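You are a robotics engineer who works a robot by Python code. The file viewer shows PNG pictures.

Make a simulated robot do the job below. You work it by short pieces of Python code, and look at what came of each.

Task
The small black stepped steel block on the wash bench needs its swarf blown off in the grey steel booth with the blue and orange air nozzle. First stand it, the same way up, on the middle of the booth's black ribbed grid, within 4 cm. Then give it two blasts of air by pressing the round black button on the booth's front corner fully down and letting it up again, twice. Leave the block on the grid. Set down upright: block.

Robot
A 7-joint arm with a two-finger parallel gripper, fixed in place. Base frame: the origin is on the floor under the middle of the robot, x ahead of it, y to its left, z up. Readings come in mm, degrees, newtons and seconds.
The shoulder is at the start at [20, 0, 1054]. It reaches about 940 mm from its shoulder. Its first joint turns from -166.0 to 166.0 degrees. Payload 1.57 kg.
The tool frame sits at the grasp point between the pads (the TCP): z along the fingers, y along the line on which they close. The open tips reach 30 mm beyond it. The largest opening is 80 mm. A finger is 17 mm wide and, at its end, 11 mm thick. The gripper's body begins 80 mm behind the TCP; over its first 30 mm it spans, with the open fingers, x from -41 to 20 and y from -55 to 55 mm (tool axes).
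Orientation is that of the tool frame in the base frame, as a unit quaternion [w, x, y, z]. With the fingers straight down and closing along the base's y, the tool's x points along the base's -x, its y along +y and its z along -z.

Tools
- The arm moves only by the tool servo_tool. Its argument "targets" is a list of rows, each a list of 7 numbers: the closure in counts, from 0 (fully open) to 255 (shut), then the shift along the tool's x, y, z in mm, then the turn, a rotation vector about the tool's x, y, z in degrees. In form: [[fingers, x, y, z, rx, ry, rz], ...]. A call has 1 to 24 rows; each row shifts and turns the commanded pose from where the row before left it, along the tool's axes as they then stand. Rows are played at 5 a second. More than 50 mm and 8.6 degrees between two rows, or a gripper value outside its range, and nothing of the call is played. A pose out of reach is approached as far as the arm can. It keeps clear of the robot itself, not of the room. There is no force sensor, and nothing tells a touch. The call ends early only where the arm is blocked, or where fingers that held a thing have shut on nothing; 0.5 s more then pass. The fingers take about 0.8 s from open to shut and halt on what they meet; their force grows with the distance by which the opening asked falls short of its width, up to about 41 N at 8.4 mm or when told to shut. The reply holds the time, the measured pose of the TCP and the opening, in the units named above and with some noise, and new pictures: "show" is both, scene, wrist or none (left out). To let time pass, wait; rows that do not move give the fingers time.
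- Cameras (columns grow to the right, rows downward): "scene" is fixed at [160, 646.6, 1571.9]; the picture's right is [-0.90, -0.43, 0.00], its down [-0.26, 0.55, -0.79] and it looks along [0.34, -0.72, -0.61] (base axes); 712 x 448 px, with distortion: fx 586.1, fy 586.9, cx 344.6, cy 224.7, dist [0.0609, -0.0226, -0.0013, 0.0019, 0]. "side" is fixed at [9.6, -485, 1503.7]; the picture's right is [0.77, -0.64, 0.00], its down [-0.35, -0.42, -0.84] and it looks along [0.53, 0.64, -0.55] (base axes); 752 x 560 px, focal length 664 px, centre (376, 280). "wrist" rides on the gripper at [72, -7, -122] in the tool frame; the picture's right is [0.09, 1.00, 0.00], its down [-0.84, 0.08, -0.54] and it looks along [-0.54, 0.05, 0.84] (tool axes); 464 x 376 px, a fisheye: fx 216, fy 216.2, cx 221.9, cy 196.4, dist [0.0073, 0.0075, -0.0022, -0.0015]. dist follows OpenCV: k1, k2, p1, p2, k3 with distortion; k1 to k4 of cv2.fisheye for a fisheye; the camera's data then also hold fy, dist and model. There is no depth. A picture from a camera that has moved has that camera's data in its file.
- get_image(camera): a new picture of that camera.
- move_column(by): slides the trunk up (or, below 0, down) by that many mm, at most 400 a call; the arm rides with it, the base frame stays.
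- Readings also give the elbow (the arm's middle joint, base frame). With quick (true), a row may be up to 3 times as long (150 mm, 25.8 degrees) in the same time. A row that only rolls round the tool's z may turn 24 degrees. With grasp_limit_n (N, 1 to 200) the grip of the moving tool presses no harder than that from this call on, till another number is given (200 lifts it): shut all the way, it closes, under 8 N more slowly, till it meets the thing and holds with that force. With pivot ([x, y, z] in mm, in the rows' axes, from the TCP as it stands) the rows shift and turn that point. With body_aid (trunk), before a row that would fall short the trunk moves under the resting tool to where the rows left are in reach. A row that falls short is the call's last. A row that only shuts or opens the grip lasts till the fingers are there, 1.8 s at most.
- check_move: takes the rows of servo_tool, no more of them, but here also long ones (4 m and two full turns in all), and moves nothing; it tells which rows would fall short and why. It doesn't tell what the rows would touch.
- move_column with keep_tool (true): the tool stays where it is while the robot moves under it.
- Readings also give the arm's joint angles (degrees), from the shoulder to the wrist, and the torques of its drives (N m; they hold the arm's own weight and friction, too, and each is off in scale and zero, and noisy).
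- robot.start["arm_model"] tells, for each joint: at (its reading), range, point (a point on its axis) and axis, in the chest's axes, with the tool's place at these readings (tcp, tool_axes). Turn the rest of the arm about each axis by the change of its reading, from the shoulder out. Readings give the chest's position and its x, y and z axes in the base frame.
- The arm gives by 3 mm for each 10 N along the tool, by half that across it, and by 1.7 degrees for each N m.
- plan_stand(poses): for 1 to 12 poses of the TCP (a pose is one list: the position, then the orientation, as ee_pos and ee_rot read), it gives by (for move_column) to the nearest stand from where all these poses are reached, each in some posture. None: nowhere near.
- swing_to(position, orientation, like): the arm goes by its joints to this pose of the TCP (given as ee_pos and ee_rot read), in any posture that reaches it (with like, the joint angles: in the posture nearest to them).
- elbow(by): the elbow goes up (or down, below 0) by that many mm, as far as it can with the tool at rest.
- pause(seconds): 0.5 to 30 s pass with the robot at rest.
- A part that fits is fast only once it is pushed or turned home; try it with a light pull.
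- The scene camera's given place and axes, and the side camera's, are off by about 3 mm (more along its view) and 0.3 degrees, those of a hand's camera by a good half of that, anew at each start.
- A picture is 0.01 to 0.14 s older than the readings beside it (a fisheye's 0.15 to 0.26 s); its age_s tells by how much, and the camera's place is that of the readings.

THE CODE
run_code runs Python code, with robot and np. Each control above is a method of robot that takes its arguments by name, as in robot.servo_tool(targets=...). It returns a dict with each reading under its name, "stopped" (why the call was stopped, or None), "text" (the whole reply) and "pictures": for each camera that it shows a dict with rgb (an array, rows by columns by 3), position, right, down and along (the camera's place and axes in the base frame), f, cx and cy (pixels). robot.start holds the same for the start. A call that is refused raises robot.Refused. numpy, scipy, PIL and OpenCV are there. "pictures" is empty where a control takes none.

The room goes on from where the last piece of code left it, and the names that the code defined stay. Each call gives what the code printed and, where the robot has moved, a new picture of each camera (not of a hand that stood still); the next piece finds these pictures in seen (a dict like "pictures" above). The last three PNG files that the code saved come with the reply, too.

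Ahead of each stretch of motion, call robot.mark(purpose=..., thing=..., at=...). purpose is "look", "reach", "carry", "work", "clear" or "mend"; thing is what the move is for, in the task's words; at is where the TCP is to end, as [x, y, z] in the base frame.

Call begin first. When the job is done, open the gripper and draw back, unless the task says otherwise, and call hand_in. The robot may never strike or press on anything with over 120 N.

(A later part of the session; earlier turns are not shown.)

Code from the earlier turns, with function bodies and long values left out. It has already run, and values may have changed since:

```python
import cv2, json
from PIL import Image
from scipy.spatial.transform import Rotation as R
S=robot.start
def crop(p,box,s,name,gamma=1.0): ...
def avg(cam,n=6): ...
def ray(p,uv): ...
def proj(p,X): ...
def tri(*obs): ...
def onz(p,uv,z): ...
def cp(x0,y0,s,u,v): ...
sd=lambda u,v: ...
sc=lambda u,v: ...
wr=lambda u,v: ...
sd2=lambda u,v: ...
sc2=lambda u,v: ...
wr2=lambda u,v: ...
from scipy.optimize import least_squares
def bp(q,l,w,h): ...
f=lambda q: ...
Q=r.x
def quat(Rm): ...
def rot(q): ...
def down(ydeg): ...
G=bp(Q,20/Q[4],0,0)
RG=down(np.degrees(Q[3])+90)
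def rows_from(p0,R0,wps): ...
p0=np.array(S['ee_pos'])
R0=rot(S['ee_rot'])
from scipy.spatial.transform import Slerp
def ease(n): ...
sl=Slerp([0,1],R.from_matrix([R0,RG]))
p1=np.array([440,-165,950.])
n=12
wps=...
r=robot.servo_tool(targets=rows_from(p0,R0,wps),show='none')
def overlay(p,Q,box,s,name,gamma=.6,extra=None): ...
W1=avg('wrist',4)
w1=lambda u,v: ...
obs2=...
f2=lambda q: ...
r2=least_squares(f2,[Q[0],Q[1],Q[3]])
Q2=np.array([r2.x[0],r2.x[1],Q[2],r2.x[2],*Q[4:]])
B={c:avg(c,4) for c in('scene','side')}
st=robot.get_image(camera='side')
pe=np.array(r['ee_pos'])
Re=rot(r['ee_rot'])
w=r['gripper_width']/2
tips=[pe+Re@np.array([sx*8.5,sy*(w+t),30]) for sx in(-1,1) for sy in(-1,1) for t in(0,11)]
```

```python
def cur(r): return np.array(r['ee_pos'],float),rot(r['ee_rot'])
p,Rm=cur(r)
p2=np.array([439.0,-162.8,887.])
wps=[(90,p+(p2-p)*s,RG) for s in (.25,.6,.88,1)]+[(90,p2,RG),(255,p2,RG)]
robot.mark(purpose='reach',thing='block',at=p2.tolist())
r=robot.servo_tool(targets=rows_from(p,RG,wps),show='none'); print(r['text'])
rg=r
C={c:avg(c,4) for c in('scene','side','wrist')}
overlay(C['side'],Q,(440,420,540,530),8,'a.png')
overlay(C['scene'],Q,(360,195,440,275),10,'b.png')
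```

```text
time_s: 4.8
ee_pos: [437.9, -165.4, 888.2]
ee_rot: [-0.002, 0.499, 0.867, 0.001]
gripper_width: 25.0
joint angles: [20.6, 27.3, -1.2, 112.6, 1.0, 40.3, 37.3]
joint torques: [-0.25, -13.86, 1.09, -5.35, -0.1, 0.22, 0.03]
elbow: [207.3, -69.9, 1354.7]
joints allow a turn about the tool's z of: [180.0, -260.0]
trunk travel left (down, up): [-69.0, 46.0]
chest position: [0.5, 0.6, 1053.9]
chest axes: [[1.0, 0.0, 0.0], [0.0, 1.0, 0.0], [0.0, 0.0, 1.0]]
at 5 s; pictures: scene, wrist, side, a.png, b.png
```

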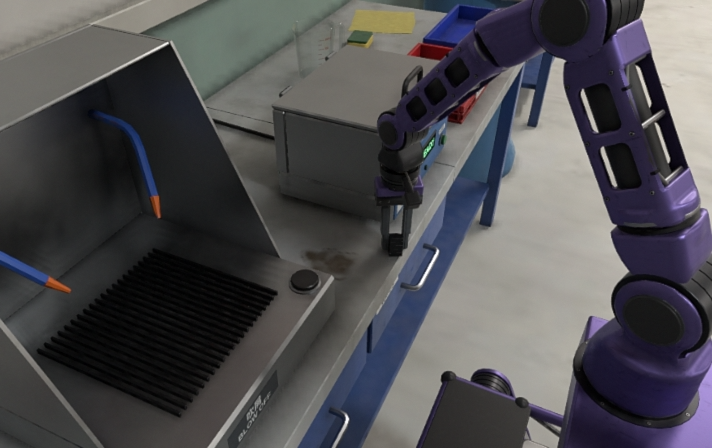

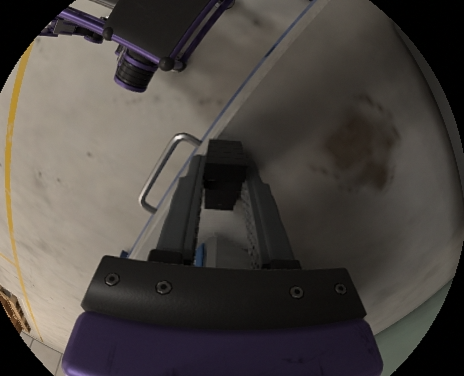

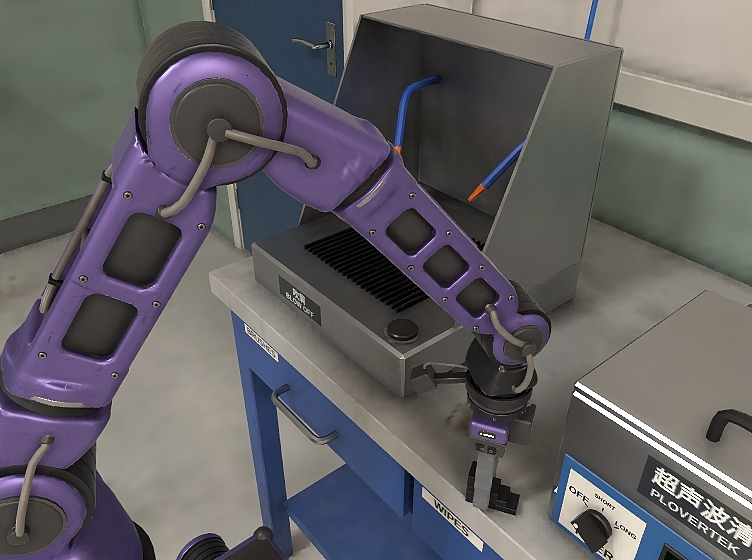

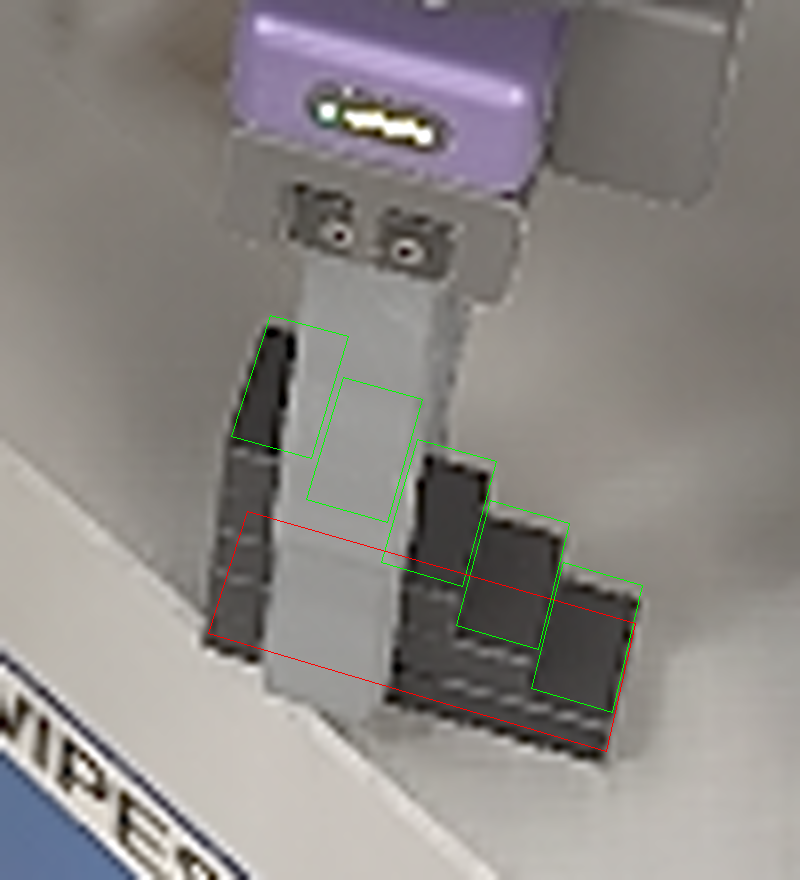

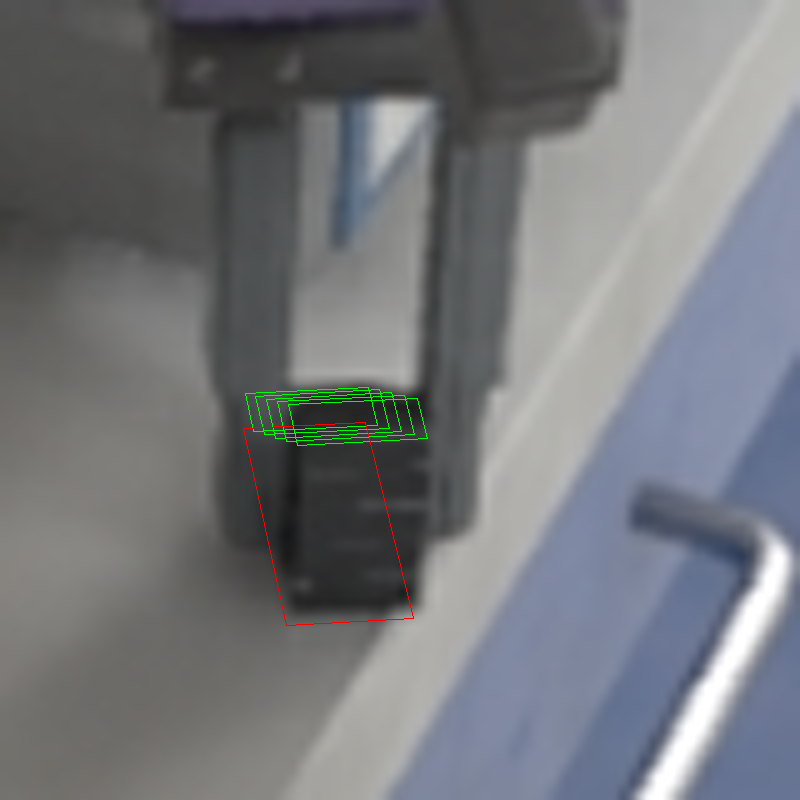

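```python
from scipy.interpolate import PchipInterpolator
def path(pts,n,prof=None):
    pts=np.array(pts,float); s=np.r_[0,np.cumsum(np.linalg.norm(np.diff(pts,axis=0),axis=1))]
    c=PchipInterpolator(s,pts)
    if prof is None:
        v=np.minimum(1,np.minimum(np.arange(1,n+1)/3.5,np.arange(n,0,-1)/4)); prof=np.cumsum(v)/v.sum()
    return c(prof*s[-1])
p,Rm=cur(r)
pp=path([p,p+[0,1,40],(440,-130,985),(450,-50,1008),(475,50,1012),(525,150,1010),(590,210,1002),(645,226,988)],20)
rows=rows_from(p,RG,[(255,x,RG) for x in pp])
print(max(np.linalg.norm(x[1:4]) for x in rows)); ck=robot.check_move(targets=rows)['text']; print(ck)
if 'every row' in ck:
    robot.mark(purpose='carry',thing='block',at=[645,226,971])
    r=robot.servo_tool(targets=rows,show='none'); print(r['text'])
    D={c:avg(c,4) for c in('scene','side','wrist')}
    crop(D['side'],(340,190,470,300),7,'a.png',.5)
    crop(D['scene'],(100,240,230,360),7,'b.png',.5)
    crop(D['wrist'],(90,20,380,270),4,'c.png',.5)
```

```text
35.12452300284004
every row is in reach
time_s: 9.3
ee_pos: [646.2, 225.7, 988.3]
ee_rot: [-0.002, 0.499, 0.867, 0.0]
gripper_width: 25.0
joint angles: [-16.5, 55.0, 8.6, 44.2, -6.9, 81.3, 82.3]
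joint torques: [-0.07, -24.06, 1.76, -8.25, -0.15, 0.05, 0.16]
elbow: [320.8, 95.8, 1230.8]
joints allow a turn about the tool's z of: [100.0, -270.0]
trunk travel left (down, up): [-69.0, 46.0]
chest position: [0.6, 0.6, 1054.1]
chest axes: [[1.0, 0.0, -0.0001], [0.0, 1.0, -0.0001], [0.0001, 0.0001, 1.0]]
at 9 s; pictures: scene, wrist, side, a.png, b.png, c.png
```

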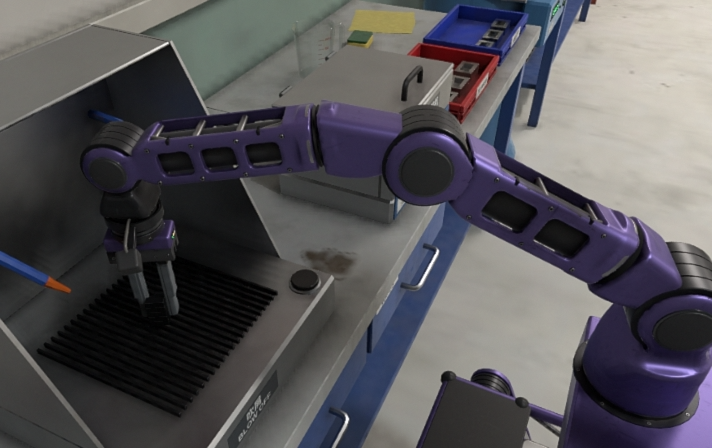

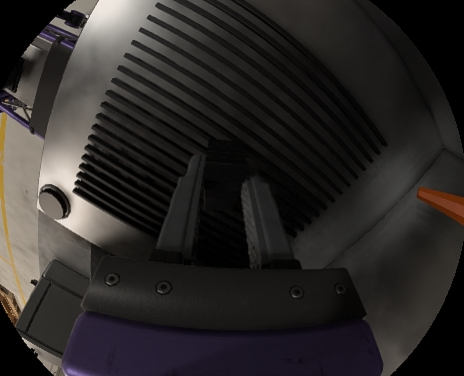

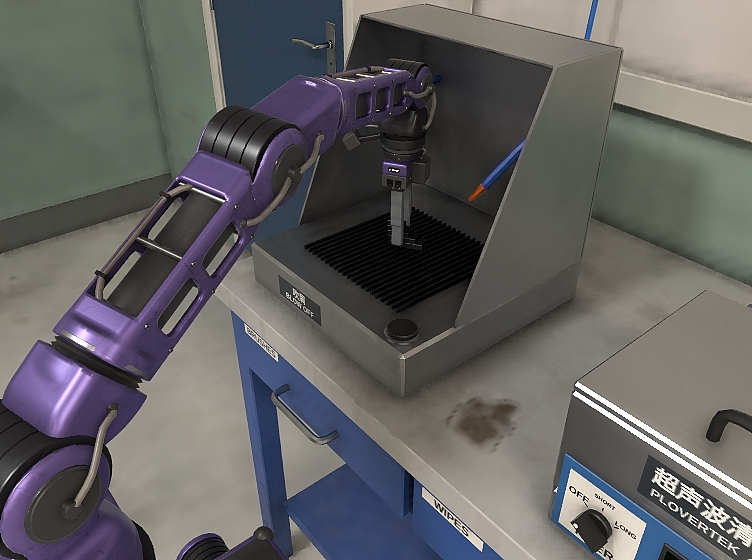

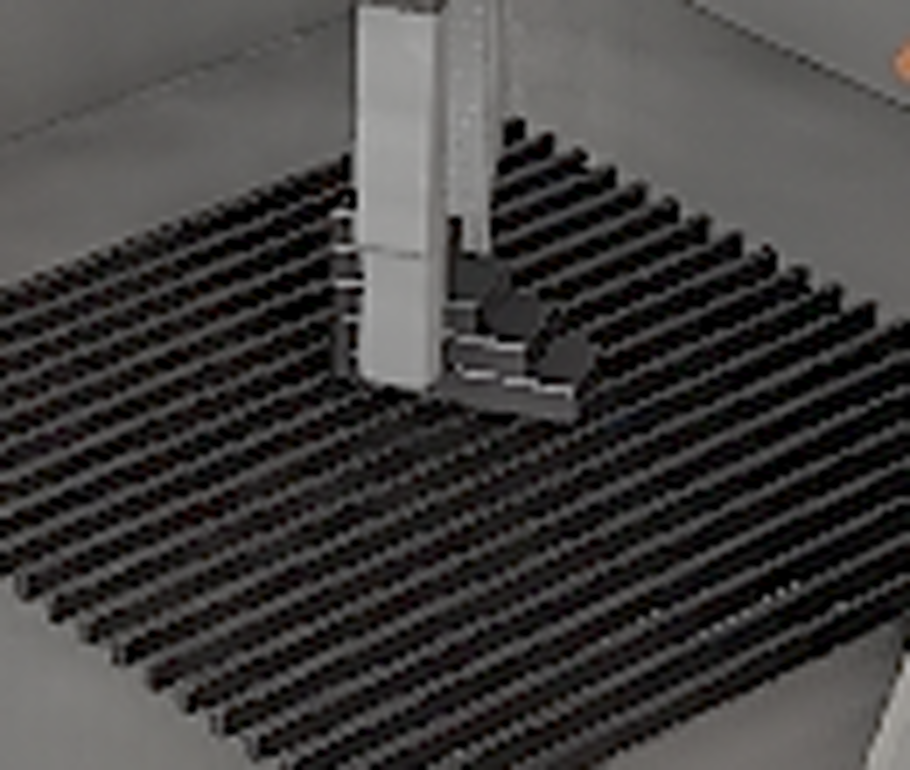

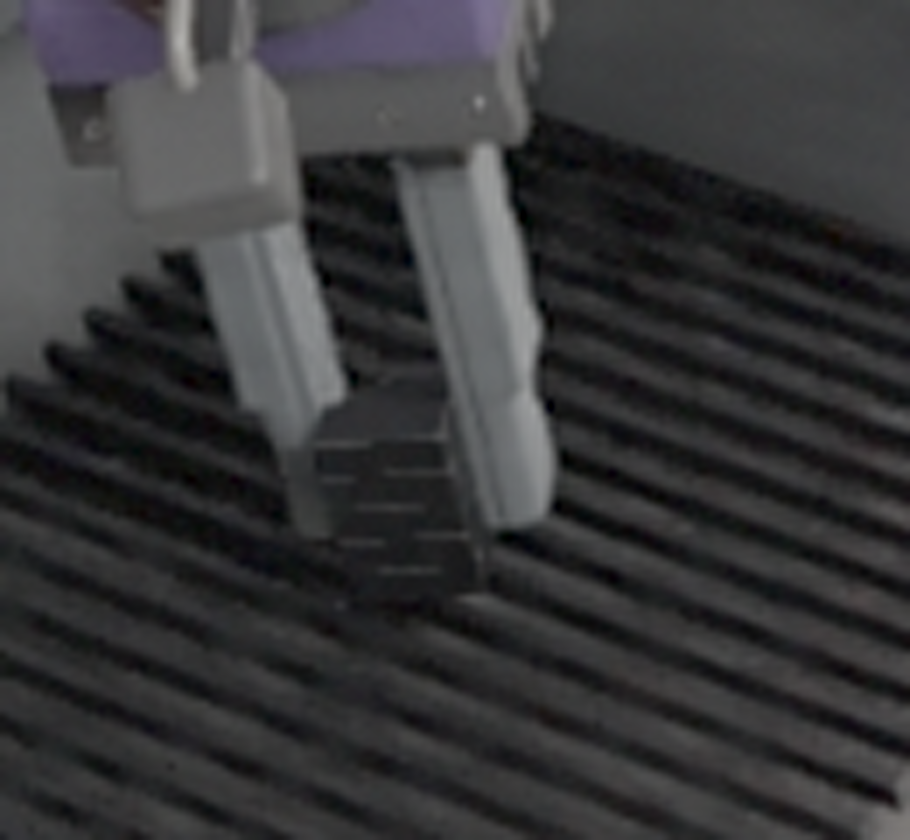

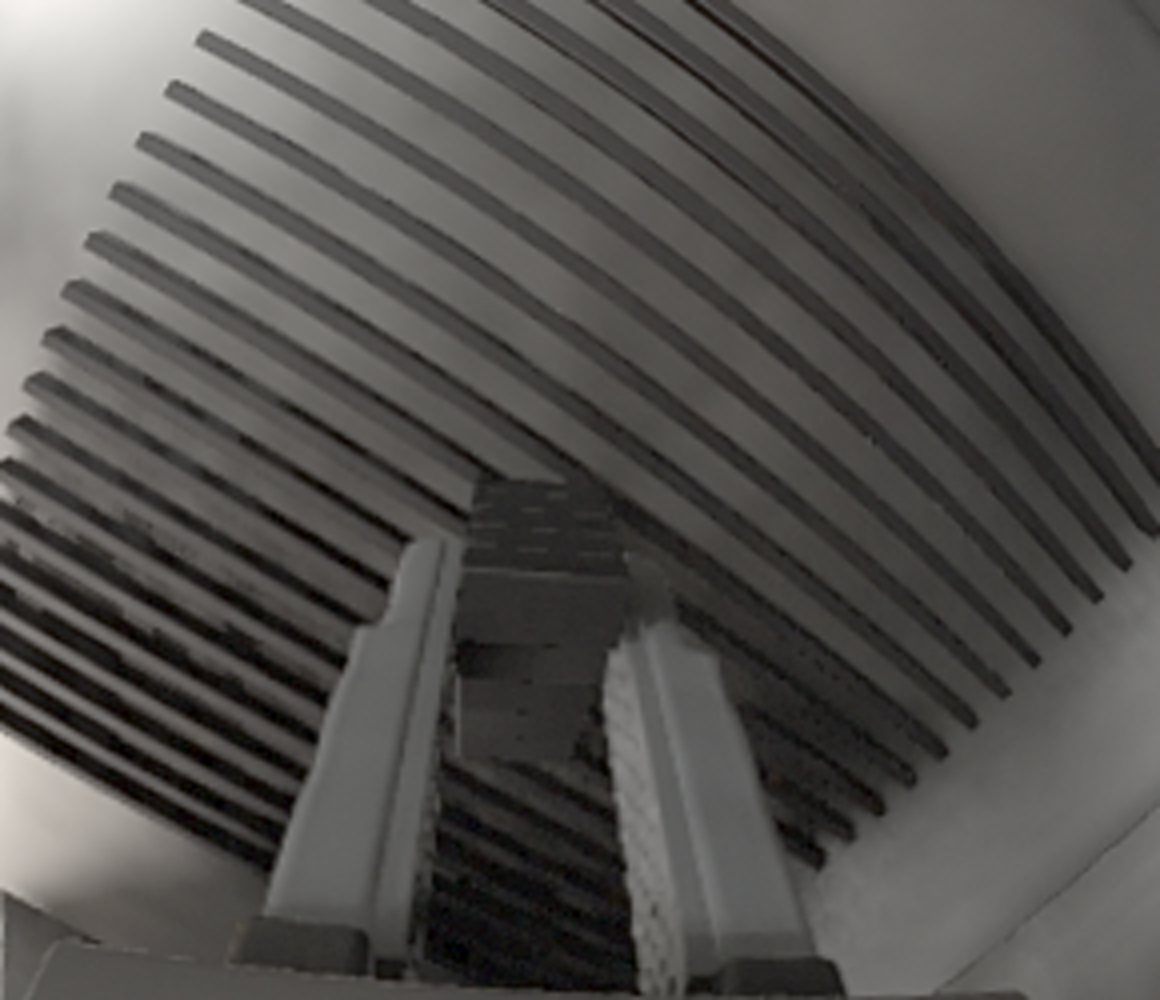

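```python
s3=lambda u,v:(D['side'],cp(340,190,7,u,v)); c3=lambda u,v:(D['scene'],cp(100,240,7,u,v))
obs3=[(s3(334,374),(0,-.5,0)),(s3(332,211),(0,-.5,1)),(s3(576,424),(1,-.5,0)),(s3(575,391),(1,-.5,.2)),(c3(480,597),(0,-.5,0)),(c3(448,438),(0,-.5,1)),(c3(311,446),(0,.5,1))]
f3=lambda q:np.concatenate([proj(o[0],bp([*q,*Q[4:]],*m))[0]-np.array(o[1]) for o,m in obs3])
r3=least_squares(f3,[637,240,953,Q[3]]);print(r3.x,r3.fun.round(1)); Q3=np.array([*r3.x,*Q[4:]]); print('centre',bp(Q3,.5,0,0))
print('button',tri((D['wrist'],(51,203)),wr2(278,212)), onz(D['wrist'],(51,203),939))
print('BL',tri((D['wrist'],(386,145)),wr2(445,578)),'FR',tri((D['wrist'],(74,191)),wr2(322,264)))
```

```text
[639.52443128 240.2877826  952.98971117  -1.07789584] [ 0.2 -0.   0.7 -0.1 -0.4 -0.3 -0.1 -0.2  0.4 -0.2 -0.8  0.5  0.8  0.1]
centre [653.51087889 214.24805681 952.98971117]
button (array([503.1,  60.9, 936.4]), [0.7, 0.7]) [504.   64.5 939. ]
BL (array([769.2, 341.5, 936.9]), [0.6, 0.6]) FR (array([530.1, 100.6, 933.9]), [0.5, 0.5])
at 9 s; pictures: none, as the robot has not moved
```

```python
robot.mark(purpose='carry',thing='block',at=[646,226,970])
r=robot.servo_tool(targets=[[255,0,0,7,0,0,0],[255,0,0,6,0,0,0],[255,0,0,3.5,0,0,0],[255,0,0,2,0,0,0]],show='none'); print(r['text'])
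E={c:avg(c,4) for c in('scene','side')}
crop(E['side'],(340,190,470,300),7,'a.png',.5)
crop(E['scene'],(100,240,230,360),7,'b.png',.5)
```

```text
time_s: 10.4
ee_pos: [647.0, 227.3, 976.5]
ee_rot: [-0.002, 0.499, 0.867, 0.001]
gripper_width: 25.0
joint angles: [-16.6, 55.7, 8.4, 45.0, -6.8, 79.8, 82.4]
joint torques: [0.75, -17.82, 1.23, -4.94, -0.2, -0.62, 0.01]
elbow: [321.7, 96.4, 1226.8]
joints allow a turn about the tool's z of: [100.0, -270.0]
trunk travel left (down, up): [-69.0, 46.0]
chest position: [-0.0, 0.5, 1054.2]
chest axes: [[1.0, 0.0, 0.0006], [0.0, 1.0, 0.0001], [-0.0006, -0.0001, 1.0]]
at 10 s; pictures: scene, wrist, side, a.png, b.png
```

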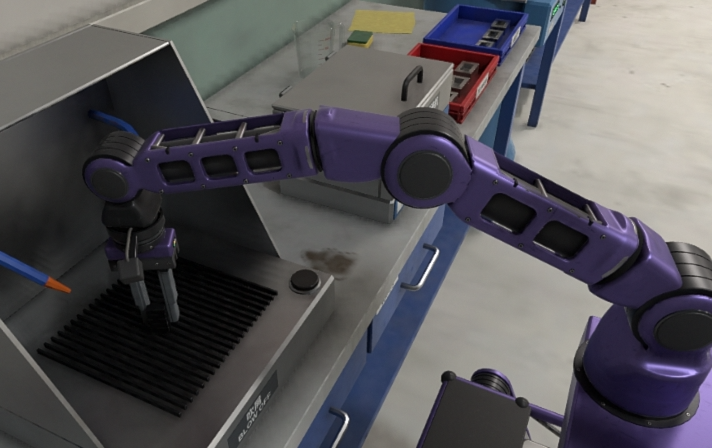

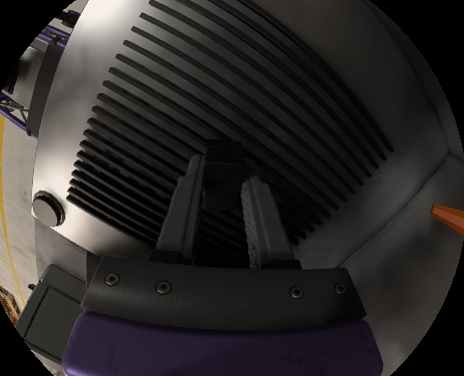

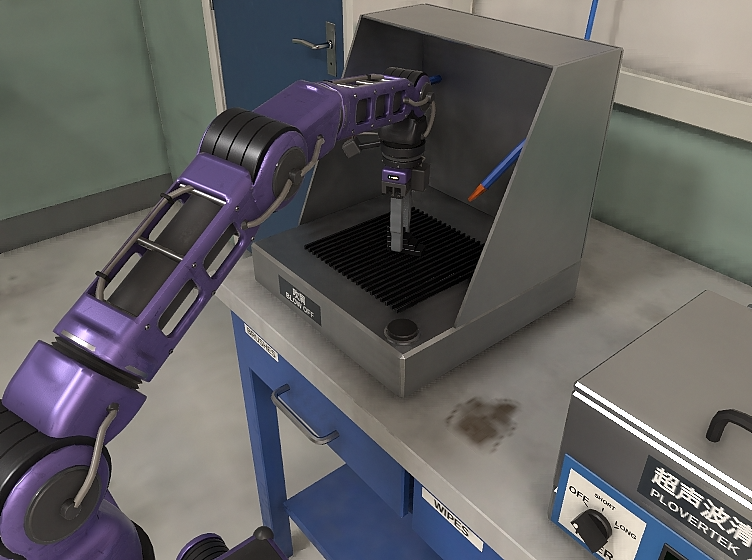

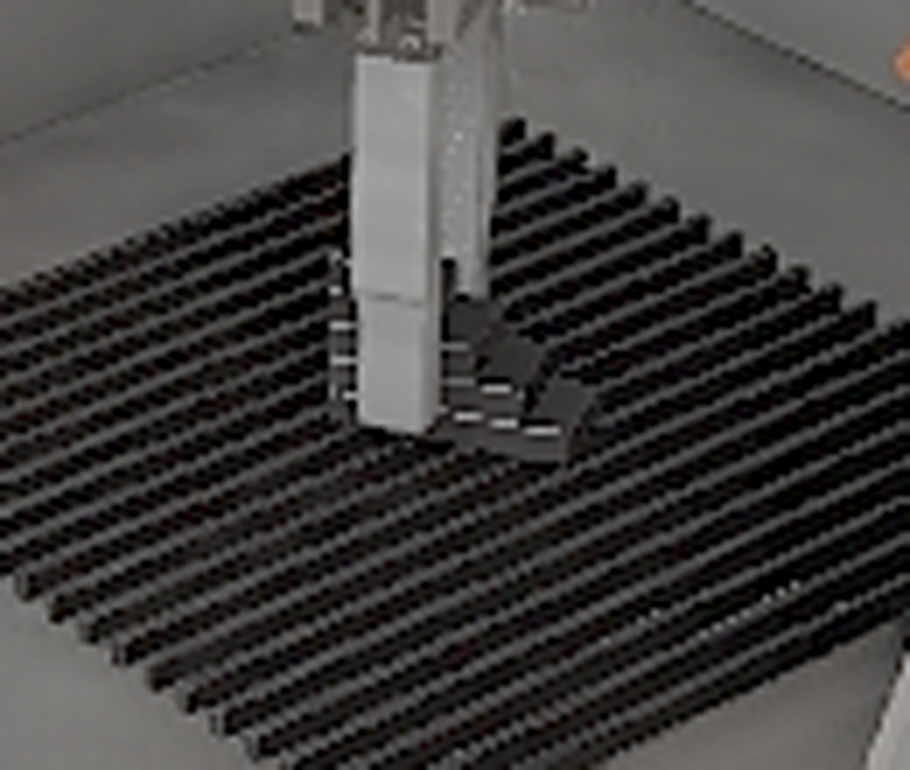

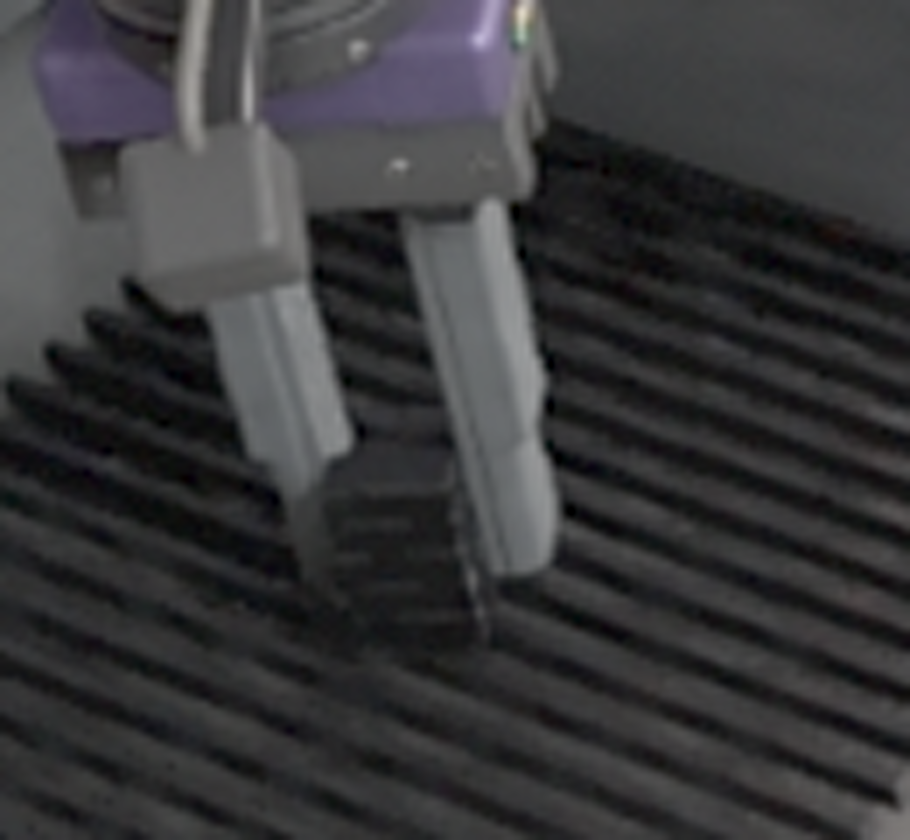

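```python
robot.mark(purpose='clear',thing='block',at=[646,226,1028])
r=robot.servo_tool(targets=[[255,0,0,-3,0,0,0],[100,0,0,0,0,0,0]],show='none'); print(r['text'])
if r['gripper_width']>42:
    p,Rm=cur(r)
    up=[p+[0,0,12],p+[0,0,32],np.array([644,225,1024.]),np.array([632,216,1034.])]
    r=robot.servo_tool(targets=rows_from(p,RG,[(100,x,RG) for x in up]),show='none'); print(r['ee_pos'])
    p,Rm=cur(r)
    pp=path([p,(570,150,1030),(520,82,1008),(505,61,986)],9)
    gs=[100,130,180,230,255,255,255,255,255]
    robot.mark(purpose='reach',thing='round black button',at=[505,61,986])
    r=robot.servo_tool(targets=rows_from(p,RG,[(g,x,RG) for g,x in zip(gs,pp)]),show='none'); print(r['text'])
    F={c:avg(c,4) for c in('scene','side','wrist')}
    crop(F['side'],(350,210,460,370),6,'a.png',.6)
    crop(F['scene'],(270,235,350,305),11,'b.png',.7)
    crop(F['wrist'],(160,100,290,220),7,'c.png',.6)
```

```text
time_s: 11.2
ee_pos: [648.3, 226.0, 973.2]
ee_rot: [-0.002, 0.499, 0.867, 0.001]
gripper_width: 49.0
joint angles: [-16.5, 55.6, 8.4, 45.5, -6.8, 79.3, 82.4]
joint torques: [-0.33, -22.26, 2.03, -6.88, -0.1, 0.02, 0.09]
elbow: [324.1, 95.3, 1230.2]
joints allow a turn about the tool's z of: [100.0, -270.0]
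trunk travel left (down, up): [-69.0, 46.0]
chest position: [0.5, 0.6, 1054.0]
chest axes: [[1.0, 0.0, 0.0], [0.0, 1.0, 0.0], [0.0, 0.0, 1.0]]
[629.7, 215.0, 1031.7]
time_s: 14.6
ee_pos: [505.4, 62.1, 986.1]
ee_rot: [0.0, 0.498, 0.867, 0.002]
gripper_width: 0.0
joint angles: [-0.3, 23.3, 8.7, 99.8, -3.8, 57.0, 70.2]
joint torques: [-0.78, -14.63, 1.15, -5.78, -0.15, 0.02, 0.15]
elbow: [199.3, 4.8, 1370.5]
joints allow a turn about the tool's z of: [110.0, -290.0]
trunk travel left (down, up): [-69.0, 46.0]
chest position: [0.5, 0.6, 1054.3]
chest axes: [[1.0, 0.0, 0.0], [0.0, 1.0, 0.0], [0.0, 0.0, 1.0]]
at 15 s; pictures: scene, wrist, side, a.png, b.png, c.png
```

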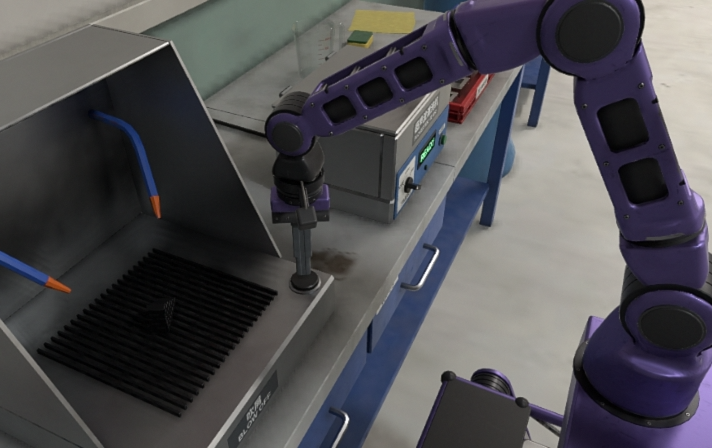

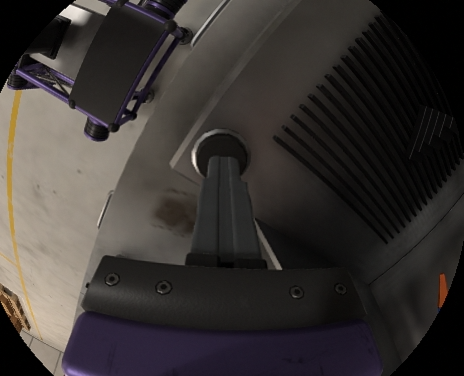

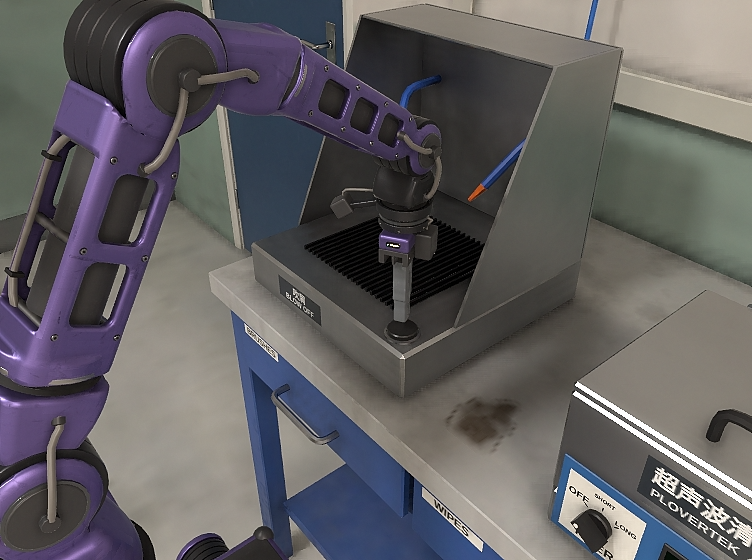

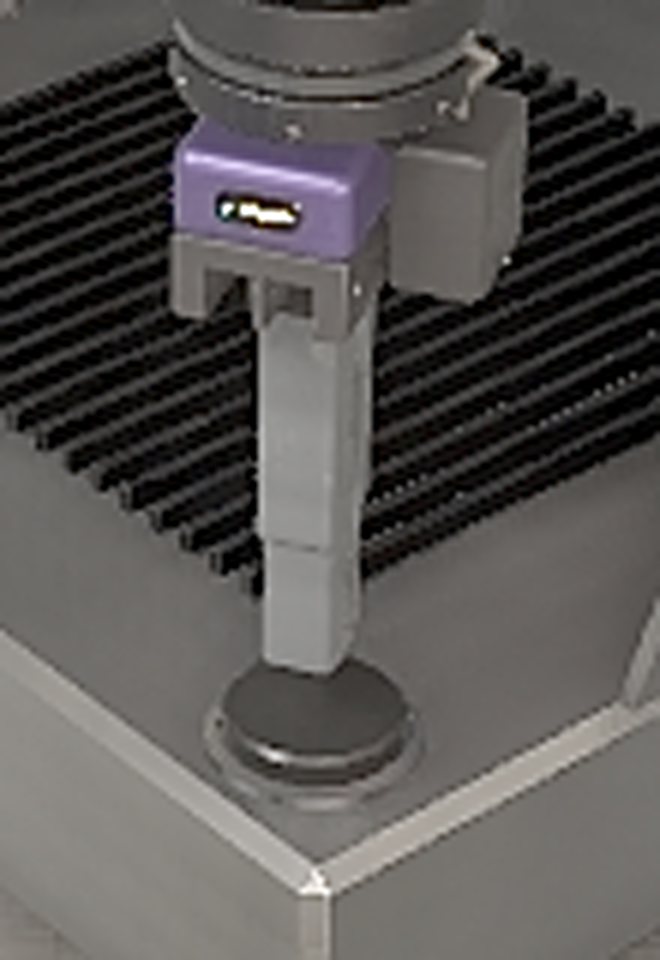

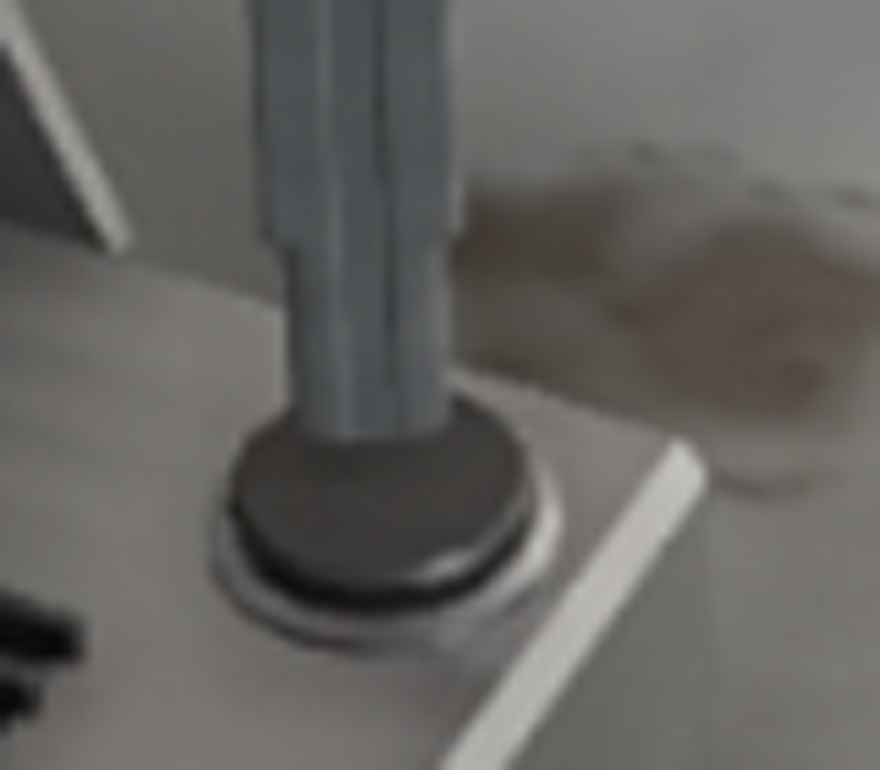

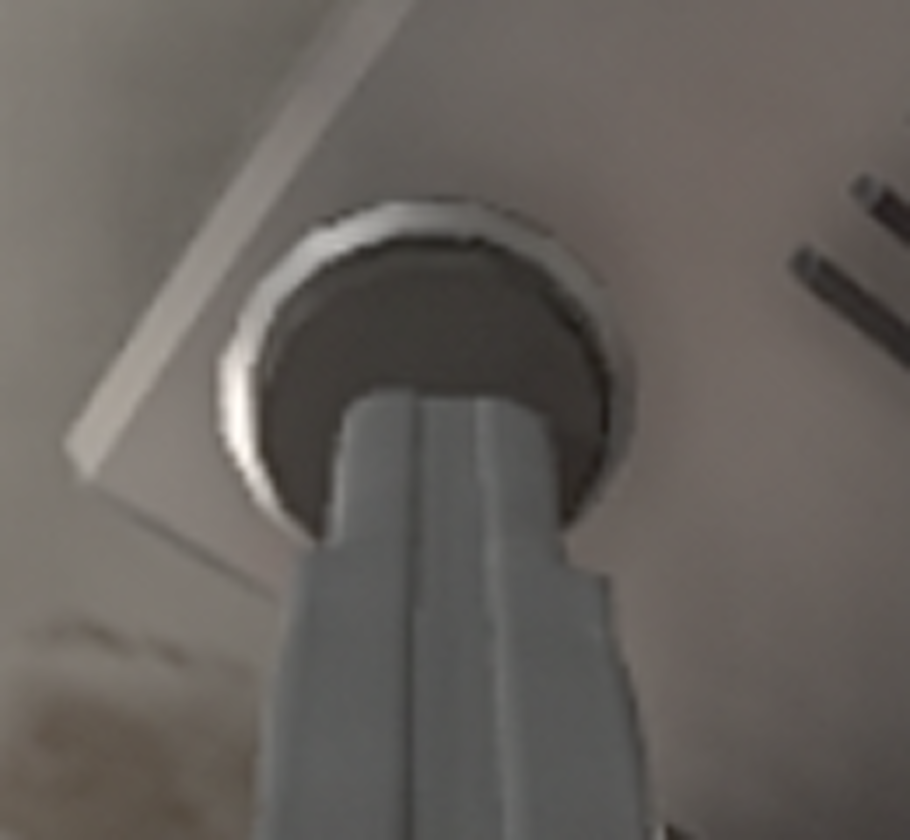

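```python
robot.mark(purpose='work',thing='round black button',at=[505,61,963])
r=robot.servo_tool(targets=[[255,0,-1,10,0,0,0],[255,0,0,9,0,0,0],[255,0,0,7,0,0,0],[255,0,0,4,0,0,0]],show='none'); print(r['text'])
H={c:avg(c,2) for c in('scene','side')}
crop(H['side'],(370,305,430,365),14,'a.png',0.7)
crop(H['scene'],(280,255,340,305),14,'b.png',0.7)
```

```text
time_s: 15.7
ee_pos: [504.3, 60.9, 967.0]
ee_rot: [0.003, 0.499, 0.867, 0.004]
gripper_width: 0.0
joint angles: [-0.6, 24.8, 8.3, 101.3, -4.1, 53.7, 70.4]
joint torques: [-0.35, -4.02, 0.78, 0.42, -0.21, -0.39, 0.09]
elbow: [200.6, 5.5, 1366.8]
joints allow a turn about the tool's z of: [150.0, -290.0]
trunk travel left (down, up): [-69.0, 46.0]
chest position: [-0.7, -0.8, 1054.9]
chest axes: [[1.0, 0.0, 0.0014], [0.0, 1.0, 0.0001], [-0.0014, -0.0001, 1.0]]
at 16 s; pictures: scene, wrist, side, a.png, b.png
```

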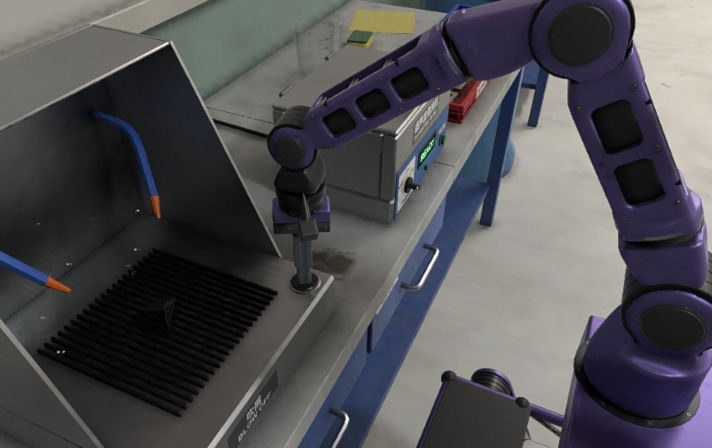

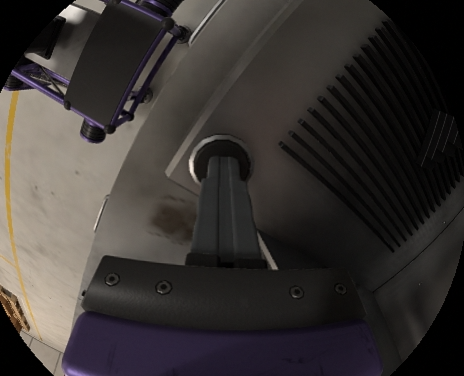

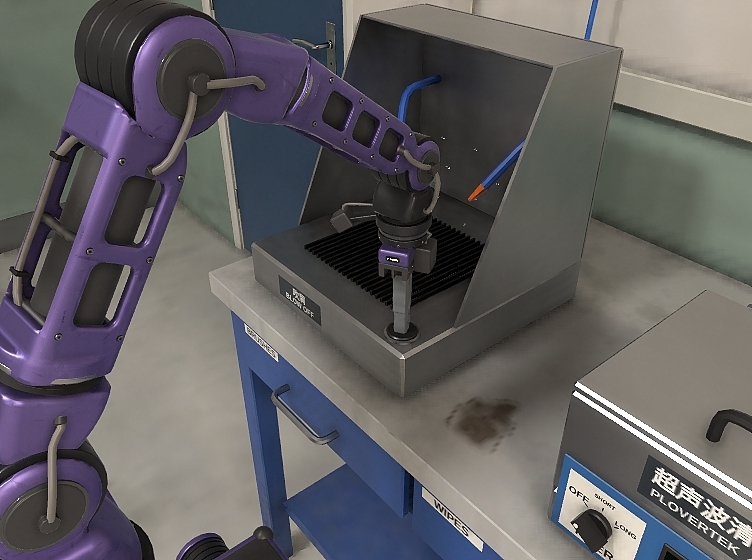

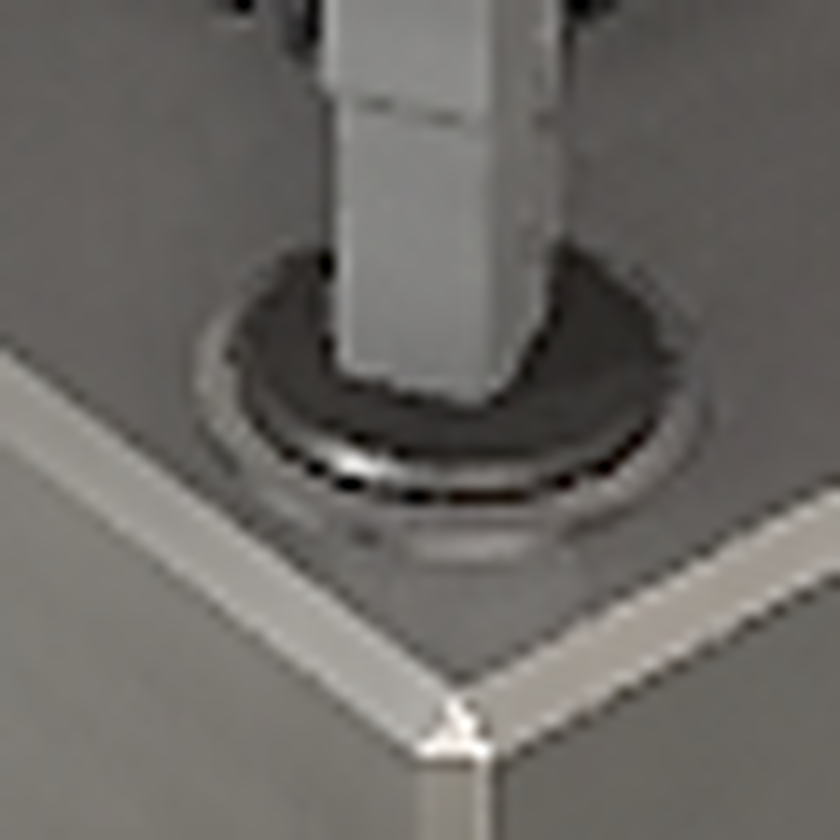

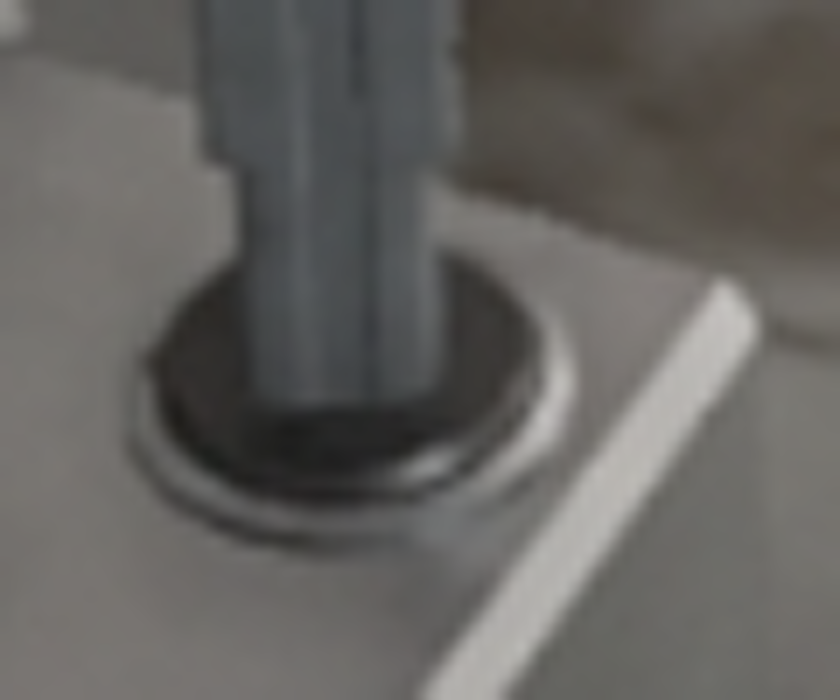

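```python
robot.mark(purpose='work',thing='round black button',at=[505,61,980])
r=robot.servo_tool(targets=[[255,0,0,-12,0,0,0],[255,0,0,-12,0,0,0]],show='side'); print(r['time_s'],r['ee_pos'],r['joint torques'])
crop(r['pictures']['side'],(370,305,430,365),14,'a.png',0.7)
dz=r['ee_pos'][2]-956.5
if r['ee_pos'][2]>975:
    robot.mark(purpose='work',thing='round black button',at=[505,61,967])
    r=robot.servo_tool(targets=[[255,0,0,dz*k,0,0,0] for k in(.42,.38,.2)],show='side'); print(r['text'])
    crop(r['pictures']['side'],(370,305,430,365),14,'b.png',0.7)
```

```text
Traceback (most recent call last):
  File "code14", line 3, in <module>
    r=robot.servo_tool(targets=[[255,0,0,-12,0,0,0],[255,0,0,-12,0,0,0]],show='side'); print(r['time_s'],r['ee_pos'],r['joint torques'])
Refused: show must be both, scene, wrist or none
at 16 s; pictures: none, as the robot has not moved
```

```python
robot.mark(purpose='work',thing='round black button',at=[505,61,980])
r=robot.servo_tool(targets=[[255,0,0,-12,0,0,0],[255,0,0,-12,0,0,0]],show='none'); print(r['time_s'],r['ee_pos'],r['joint torques'])
crop(avg('side',1),(370,305,430,365),14,'a.png',0.7)
dz=r['ee_pos'][2]-956.5
if r['ee_pos'][2]>975:
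    robot.mark(purpose='work',thing='round black button',at=[505,61,967])
    r=robot.servo_tool(targets=[[255,0,0,dz*k,0,0,0] for k in(.42,.38,.2)],show='none'); print(r['text'])
    crop(avg('side',1),(370,305,430,365),14,'b.png',0.7)
```

```text
16.5 [502.9, 60.7, 983.2] [-0.42, -14.03, 1.47, -6.5, -0.13, 0.14, 0.18]
time_s: 17.4
ee_pos: [504.2, 61.4, 967.0]
ee_rot: [0.003, 0.499, 0.867, 0.004]
gripper_width: 0.0
joint angles: [-0.9, 24.8, 8.0, 101.3, -4.0, 53.7, 70.4]
joint torques: [-2.01, -1.76, 1.8, 0.91, 0.12, -0.92, 0.12]
elbow: [204.6, 8.6, 1362.5]
joints allow a turn about the tool's z of: [150.0, -290.0]
trunk travel left (down, up): [-69.0, 46.0]
chest position: [-1.0, 0.8, 1054.1]
chest axes: [[1.0, 0.0, 0.0018], [0.0, 1.0, 0.0004], [-0.0018, -0.0004, 1.0]]
at 18 s; pictures: scene, wrist, side, a.png, b.png
```

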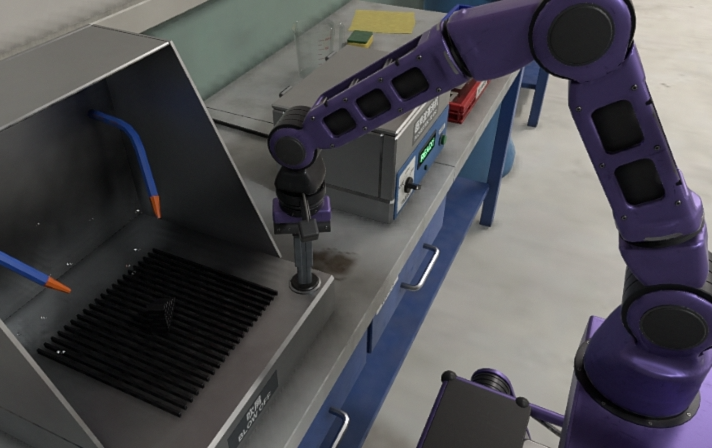

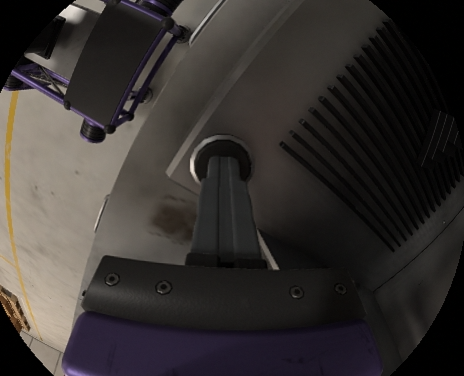

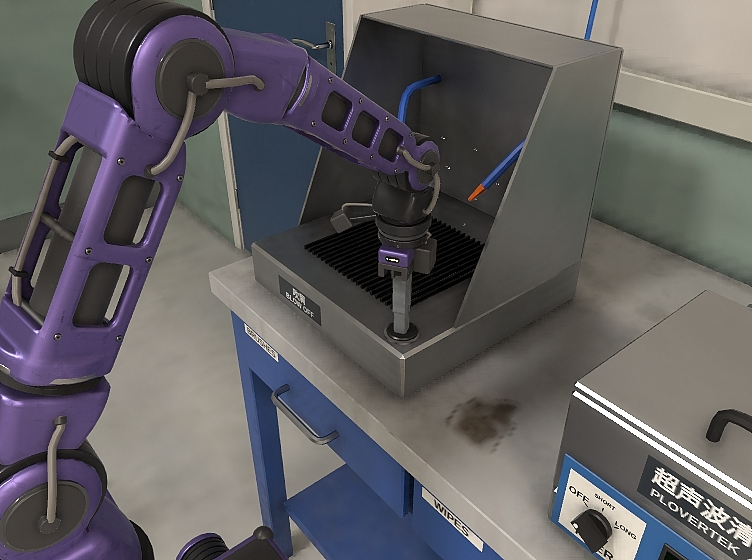

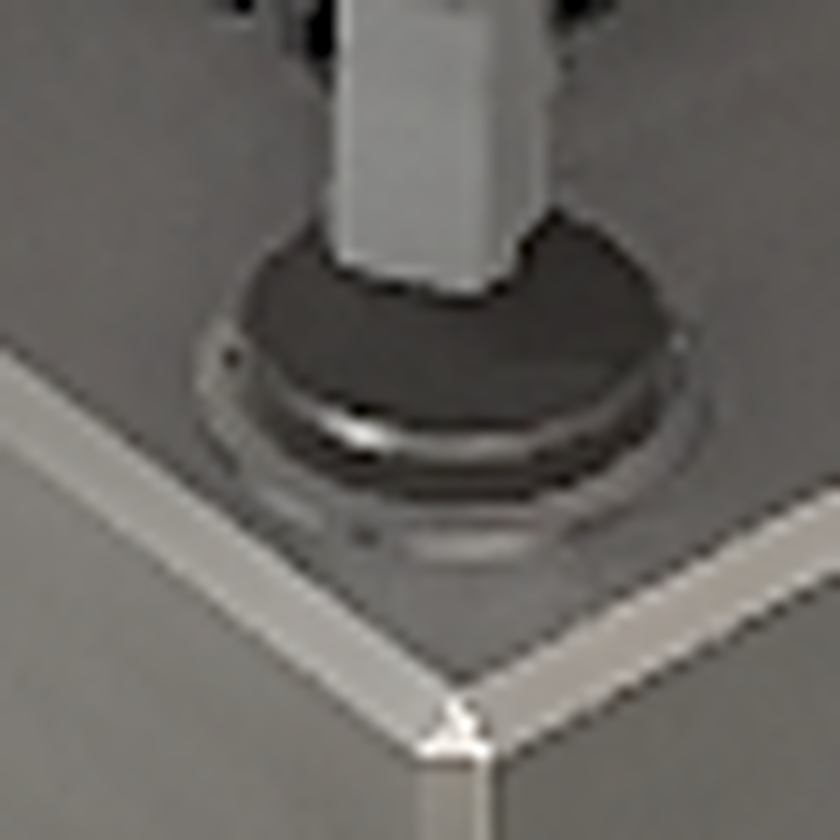

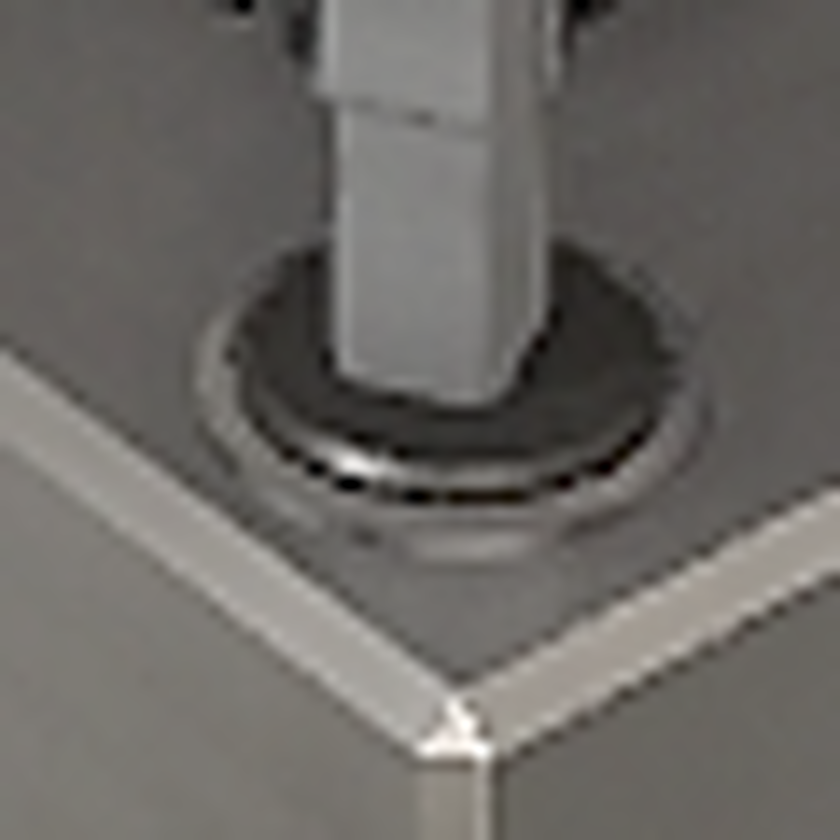

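```python
p=np.array([504.,61,957])
pp=[(504,61,972),(504,61,998),(498,58,1030),(485,50,1062),(468,40,1088),(455,33,1104),(450,30,1110)]
gs=[255,255,220,150,80,20,0]
robot.mark(purpose='clear',thing='round black button',at=[450,30,1110])
r=robot.servo_tool(targets=rows_from(p,RG,[(g,x,RG) for g,x in zip(gs,pp)]),show='none'); print(r['text'])
Z={c:avg(c,4) for c in('scene','side')}
Q4=Q3.copy();Q4[2]=940.5
overlay(Z['side'],Q4,(340,190,470,360),6,'a.png',.5,extra=[[652,218,939]])
overlay(Z['scene'],Q4,(100,260,330,360),5,'b.png',.5,extra=[[652,218,939]])
```

```text
time_s: 19.4
ee_pos: [449.7, 32.1, 1108.7]
ee_rot: [0.002, 0.498, 0.867, 0.002]
gripper_width: 79.7
joint angles: [2.0, 8.0, 7.0, 100.0, -0.9, 71.8, 65.0]
joint torques: [-1.2, -10.13, 1.2, -7.23, -0.17, 0.26, 0.12]
elbow: [102.8, 2.3, 1404.2]
joints allow a turn about the tool's z of: [110.0, -240.0]
trunk travel left (down, up): [-69.0, 46.0]
chest position: [0.6, -0.1, 1054.5]
chest axes: [[1.0, 0.0, -0.0001], [0.0, 1.0, 0.0], [0.0001, 0.0, 1.0]]
at 19 s; pictures: scene, wrist, side, a.png, b.png
```

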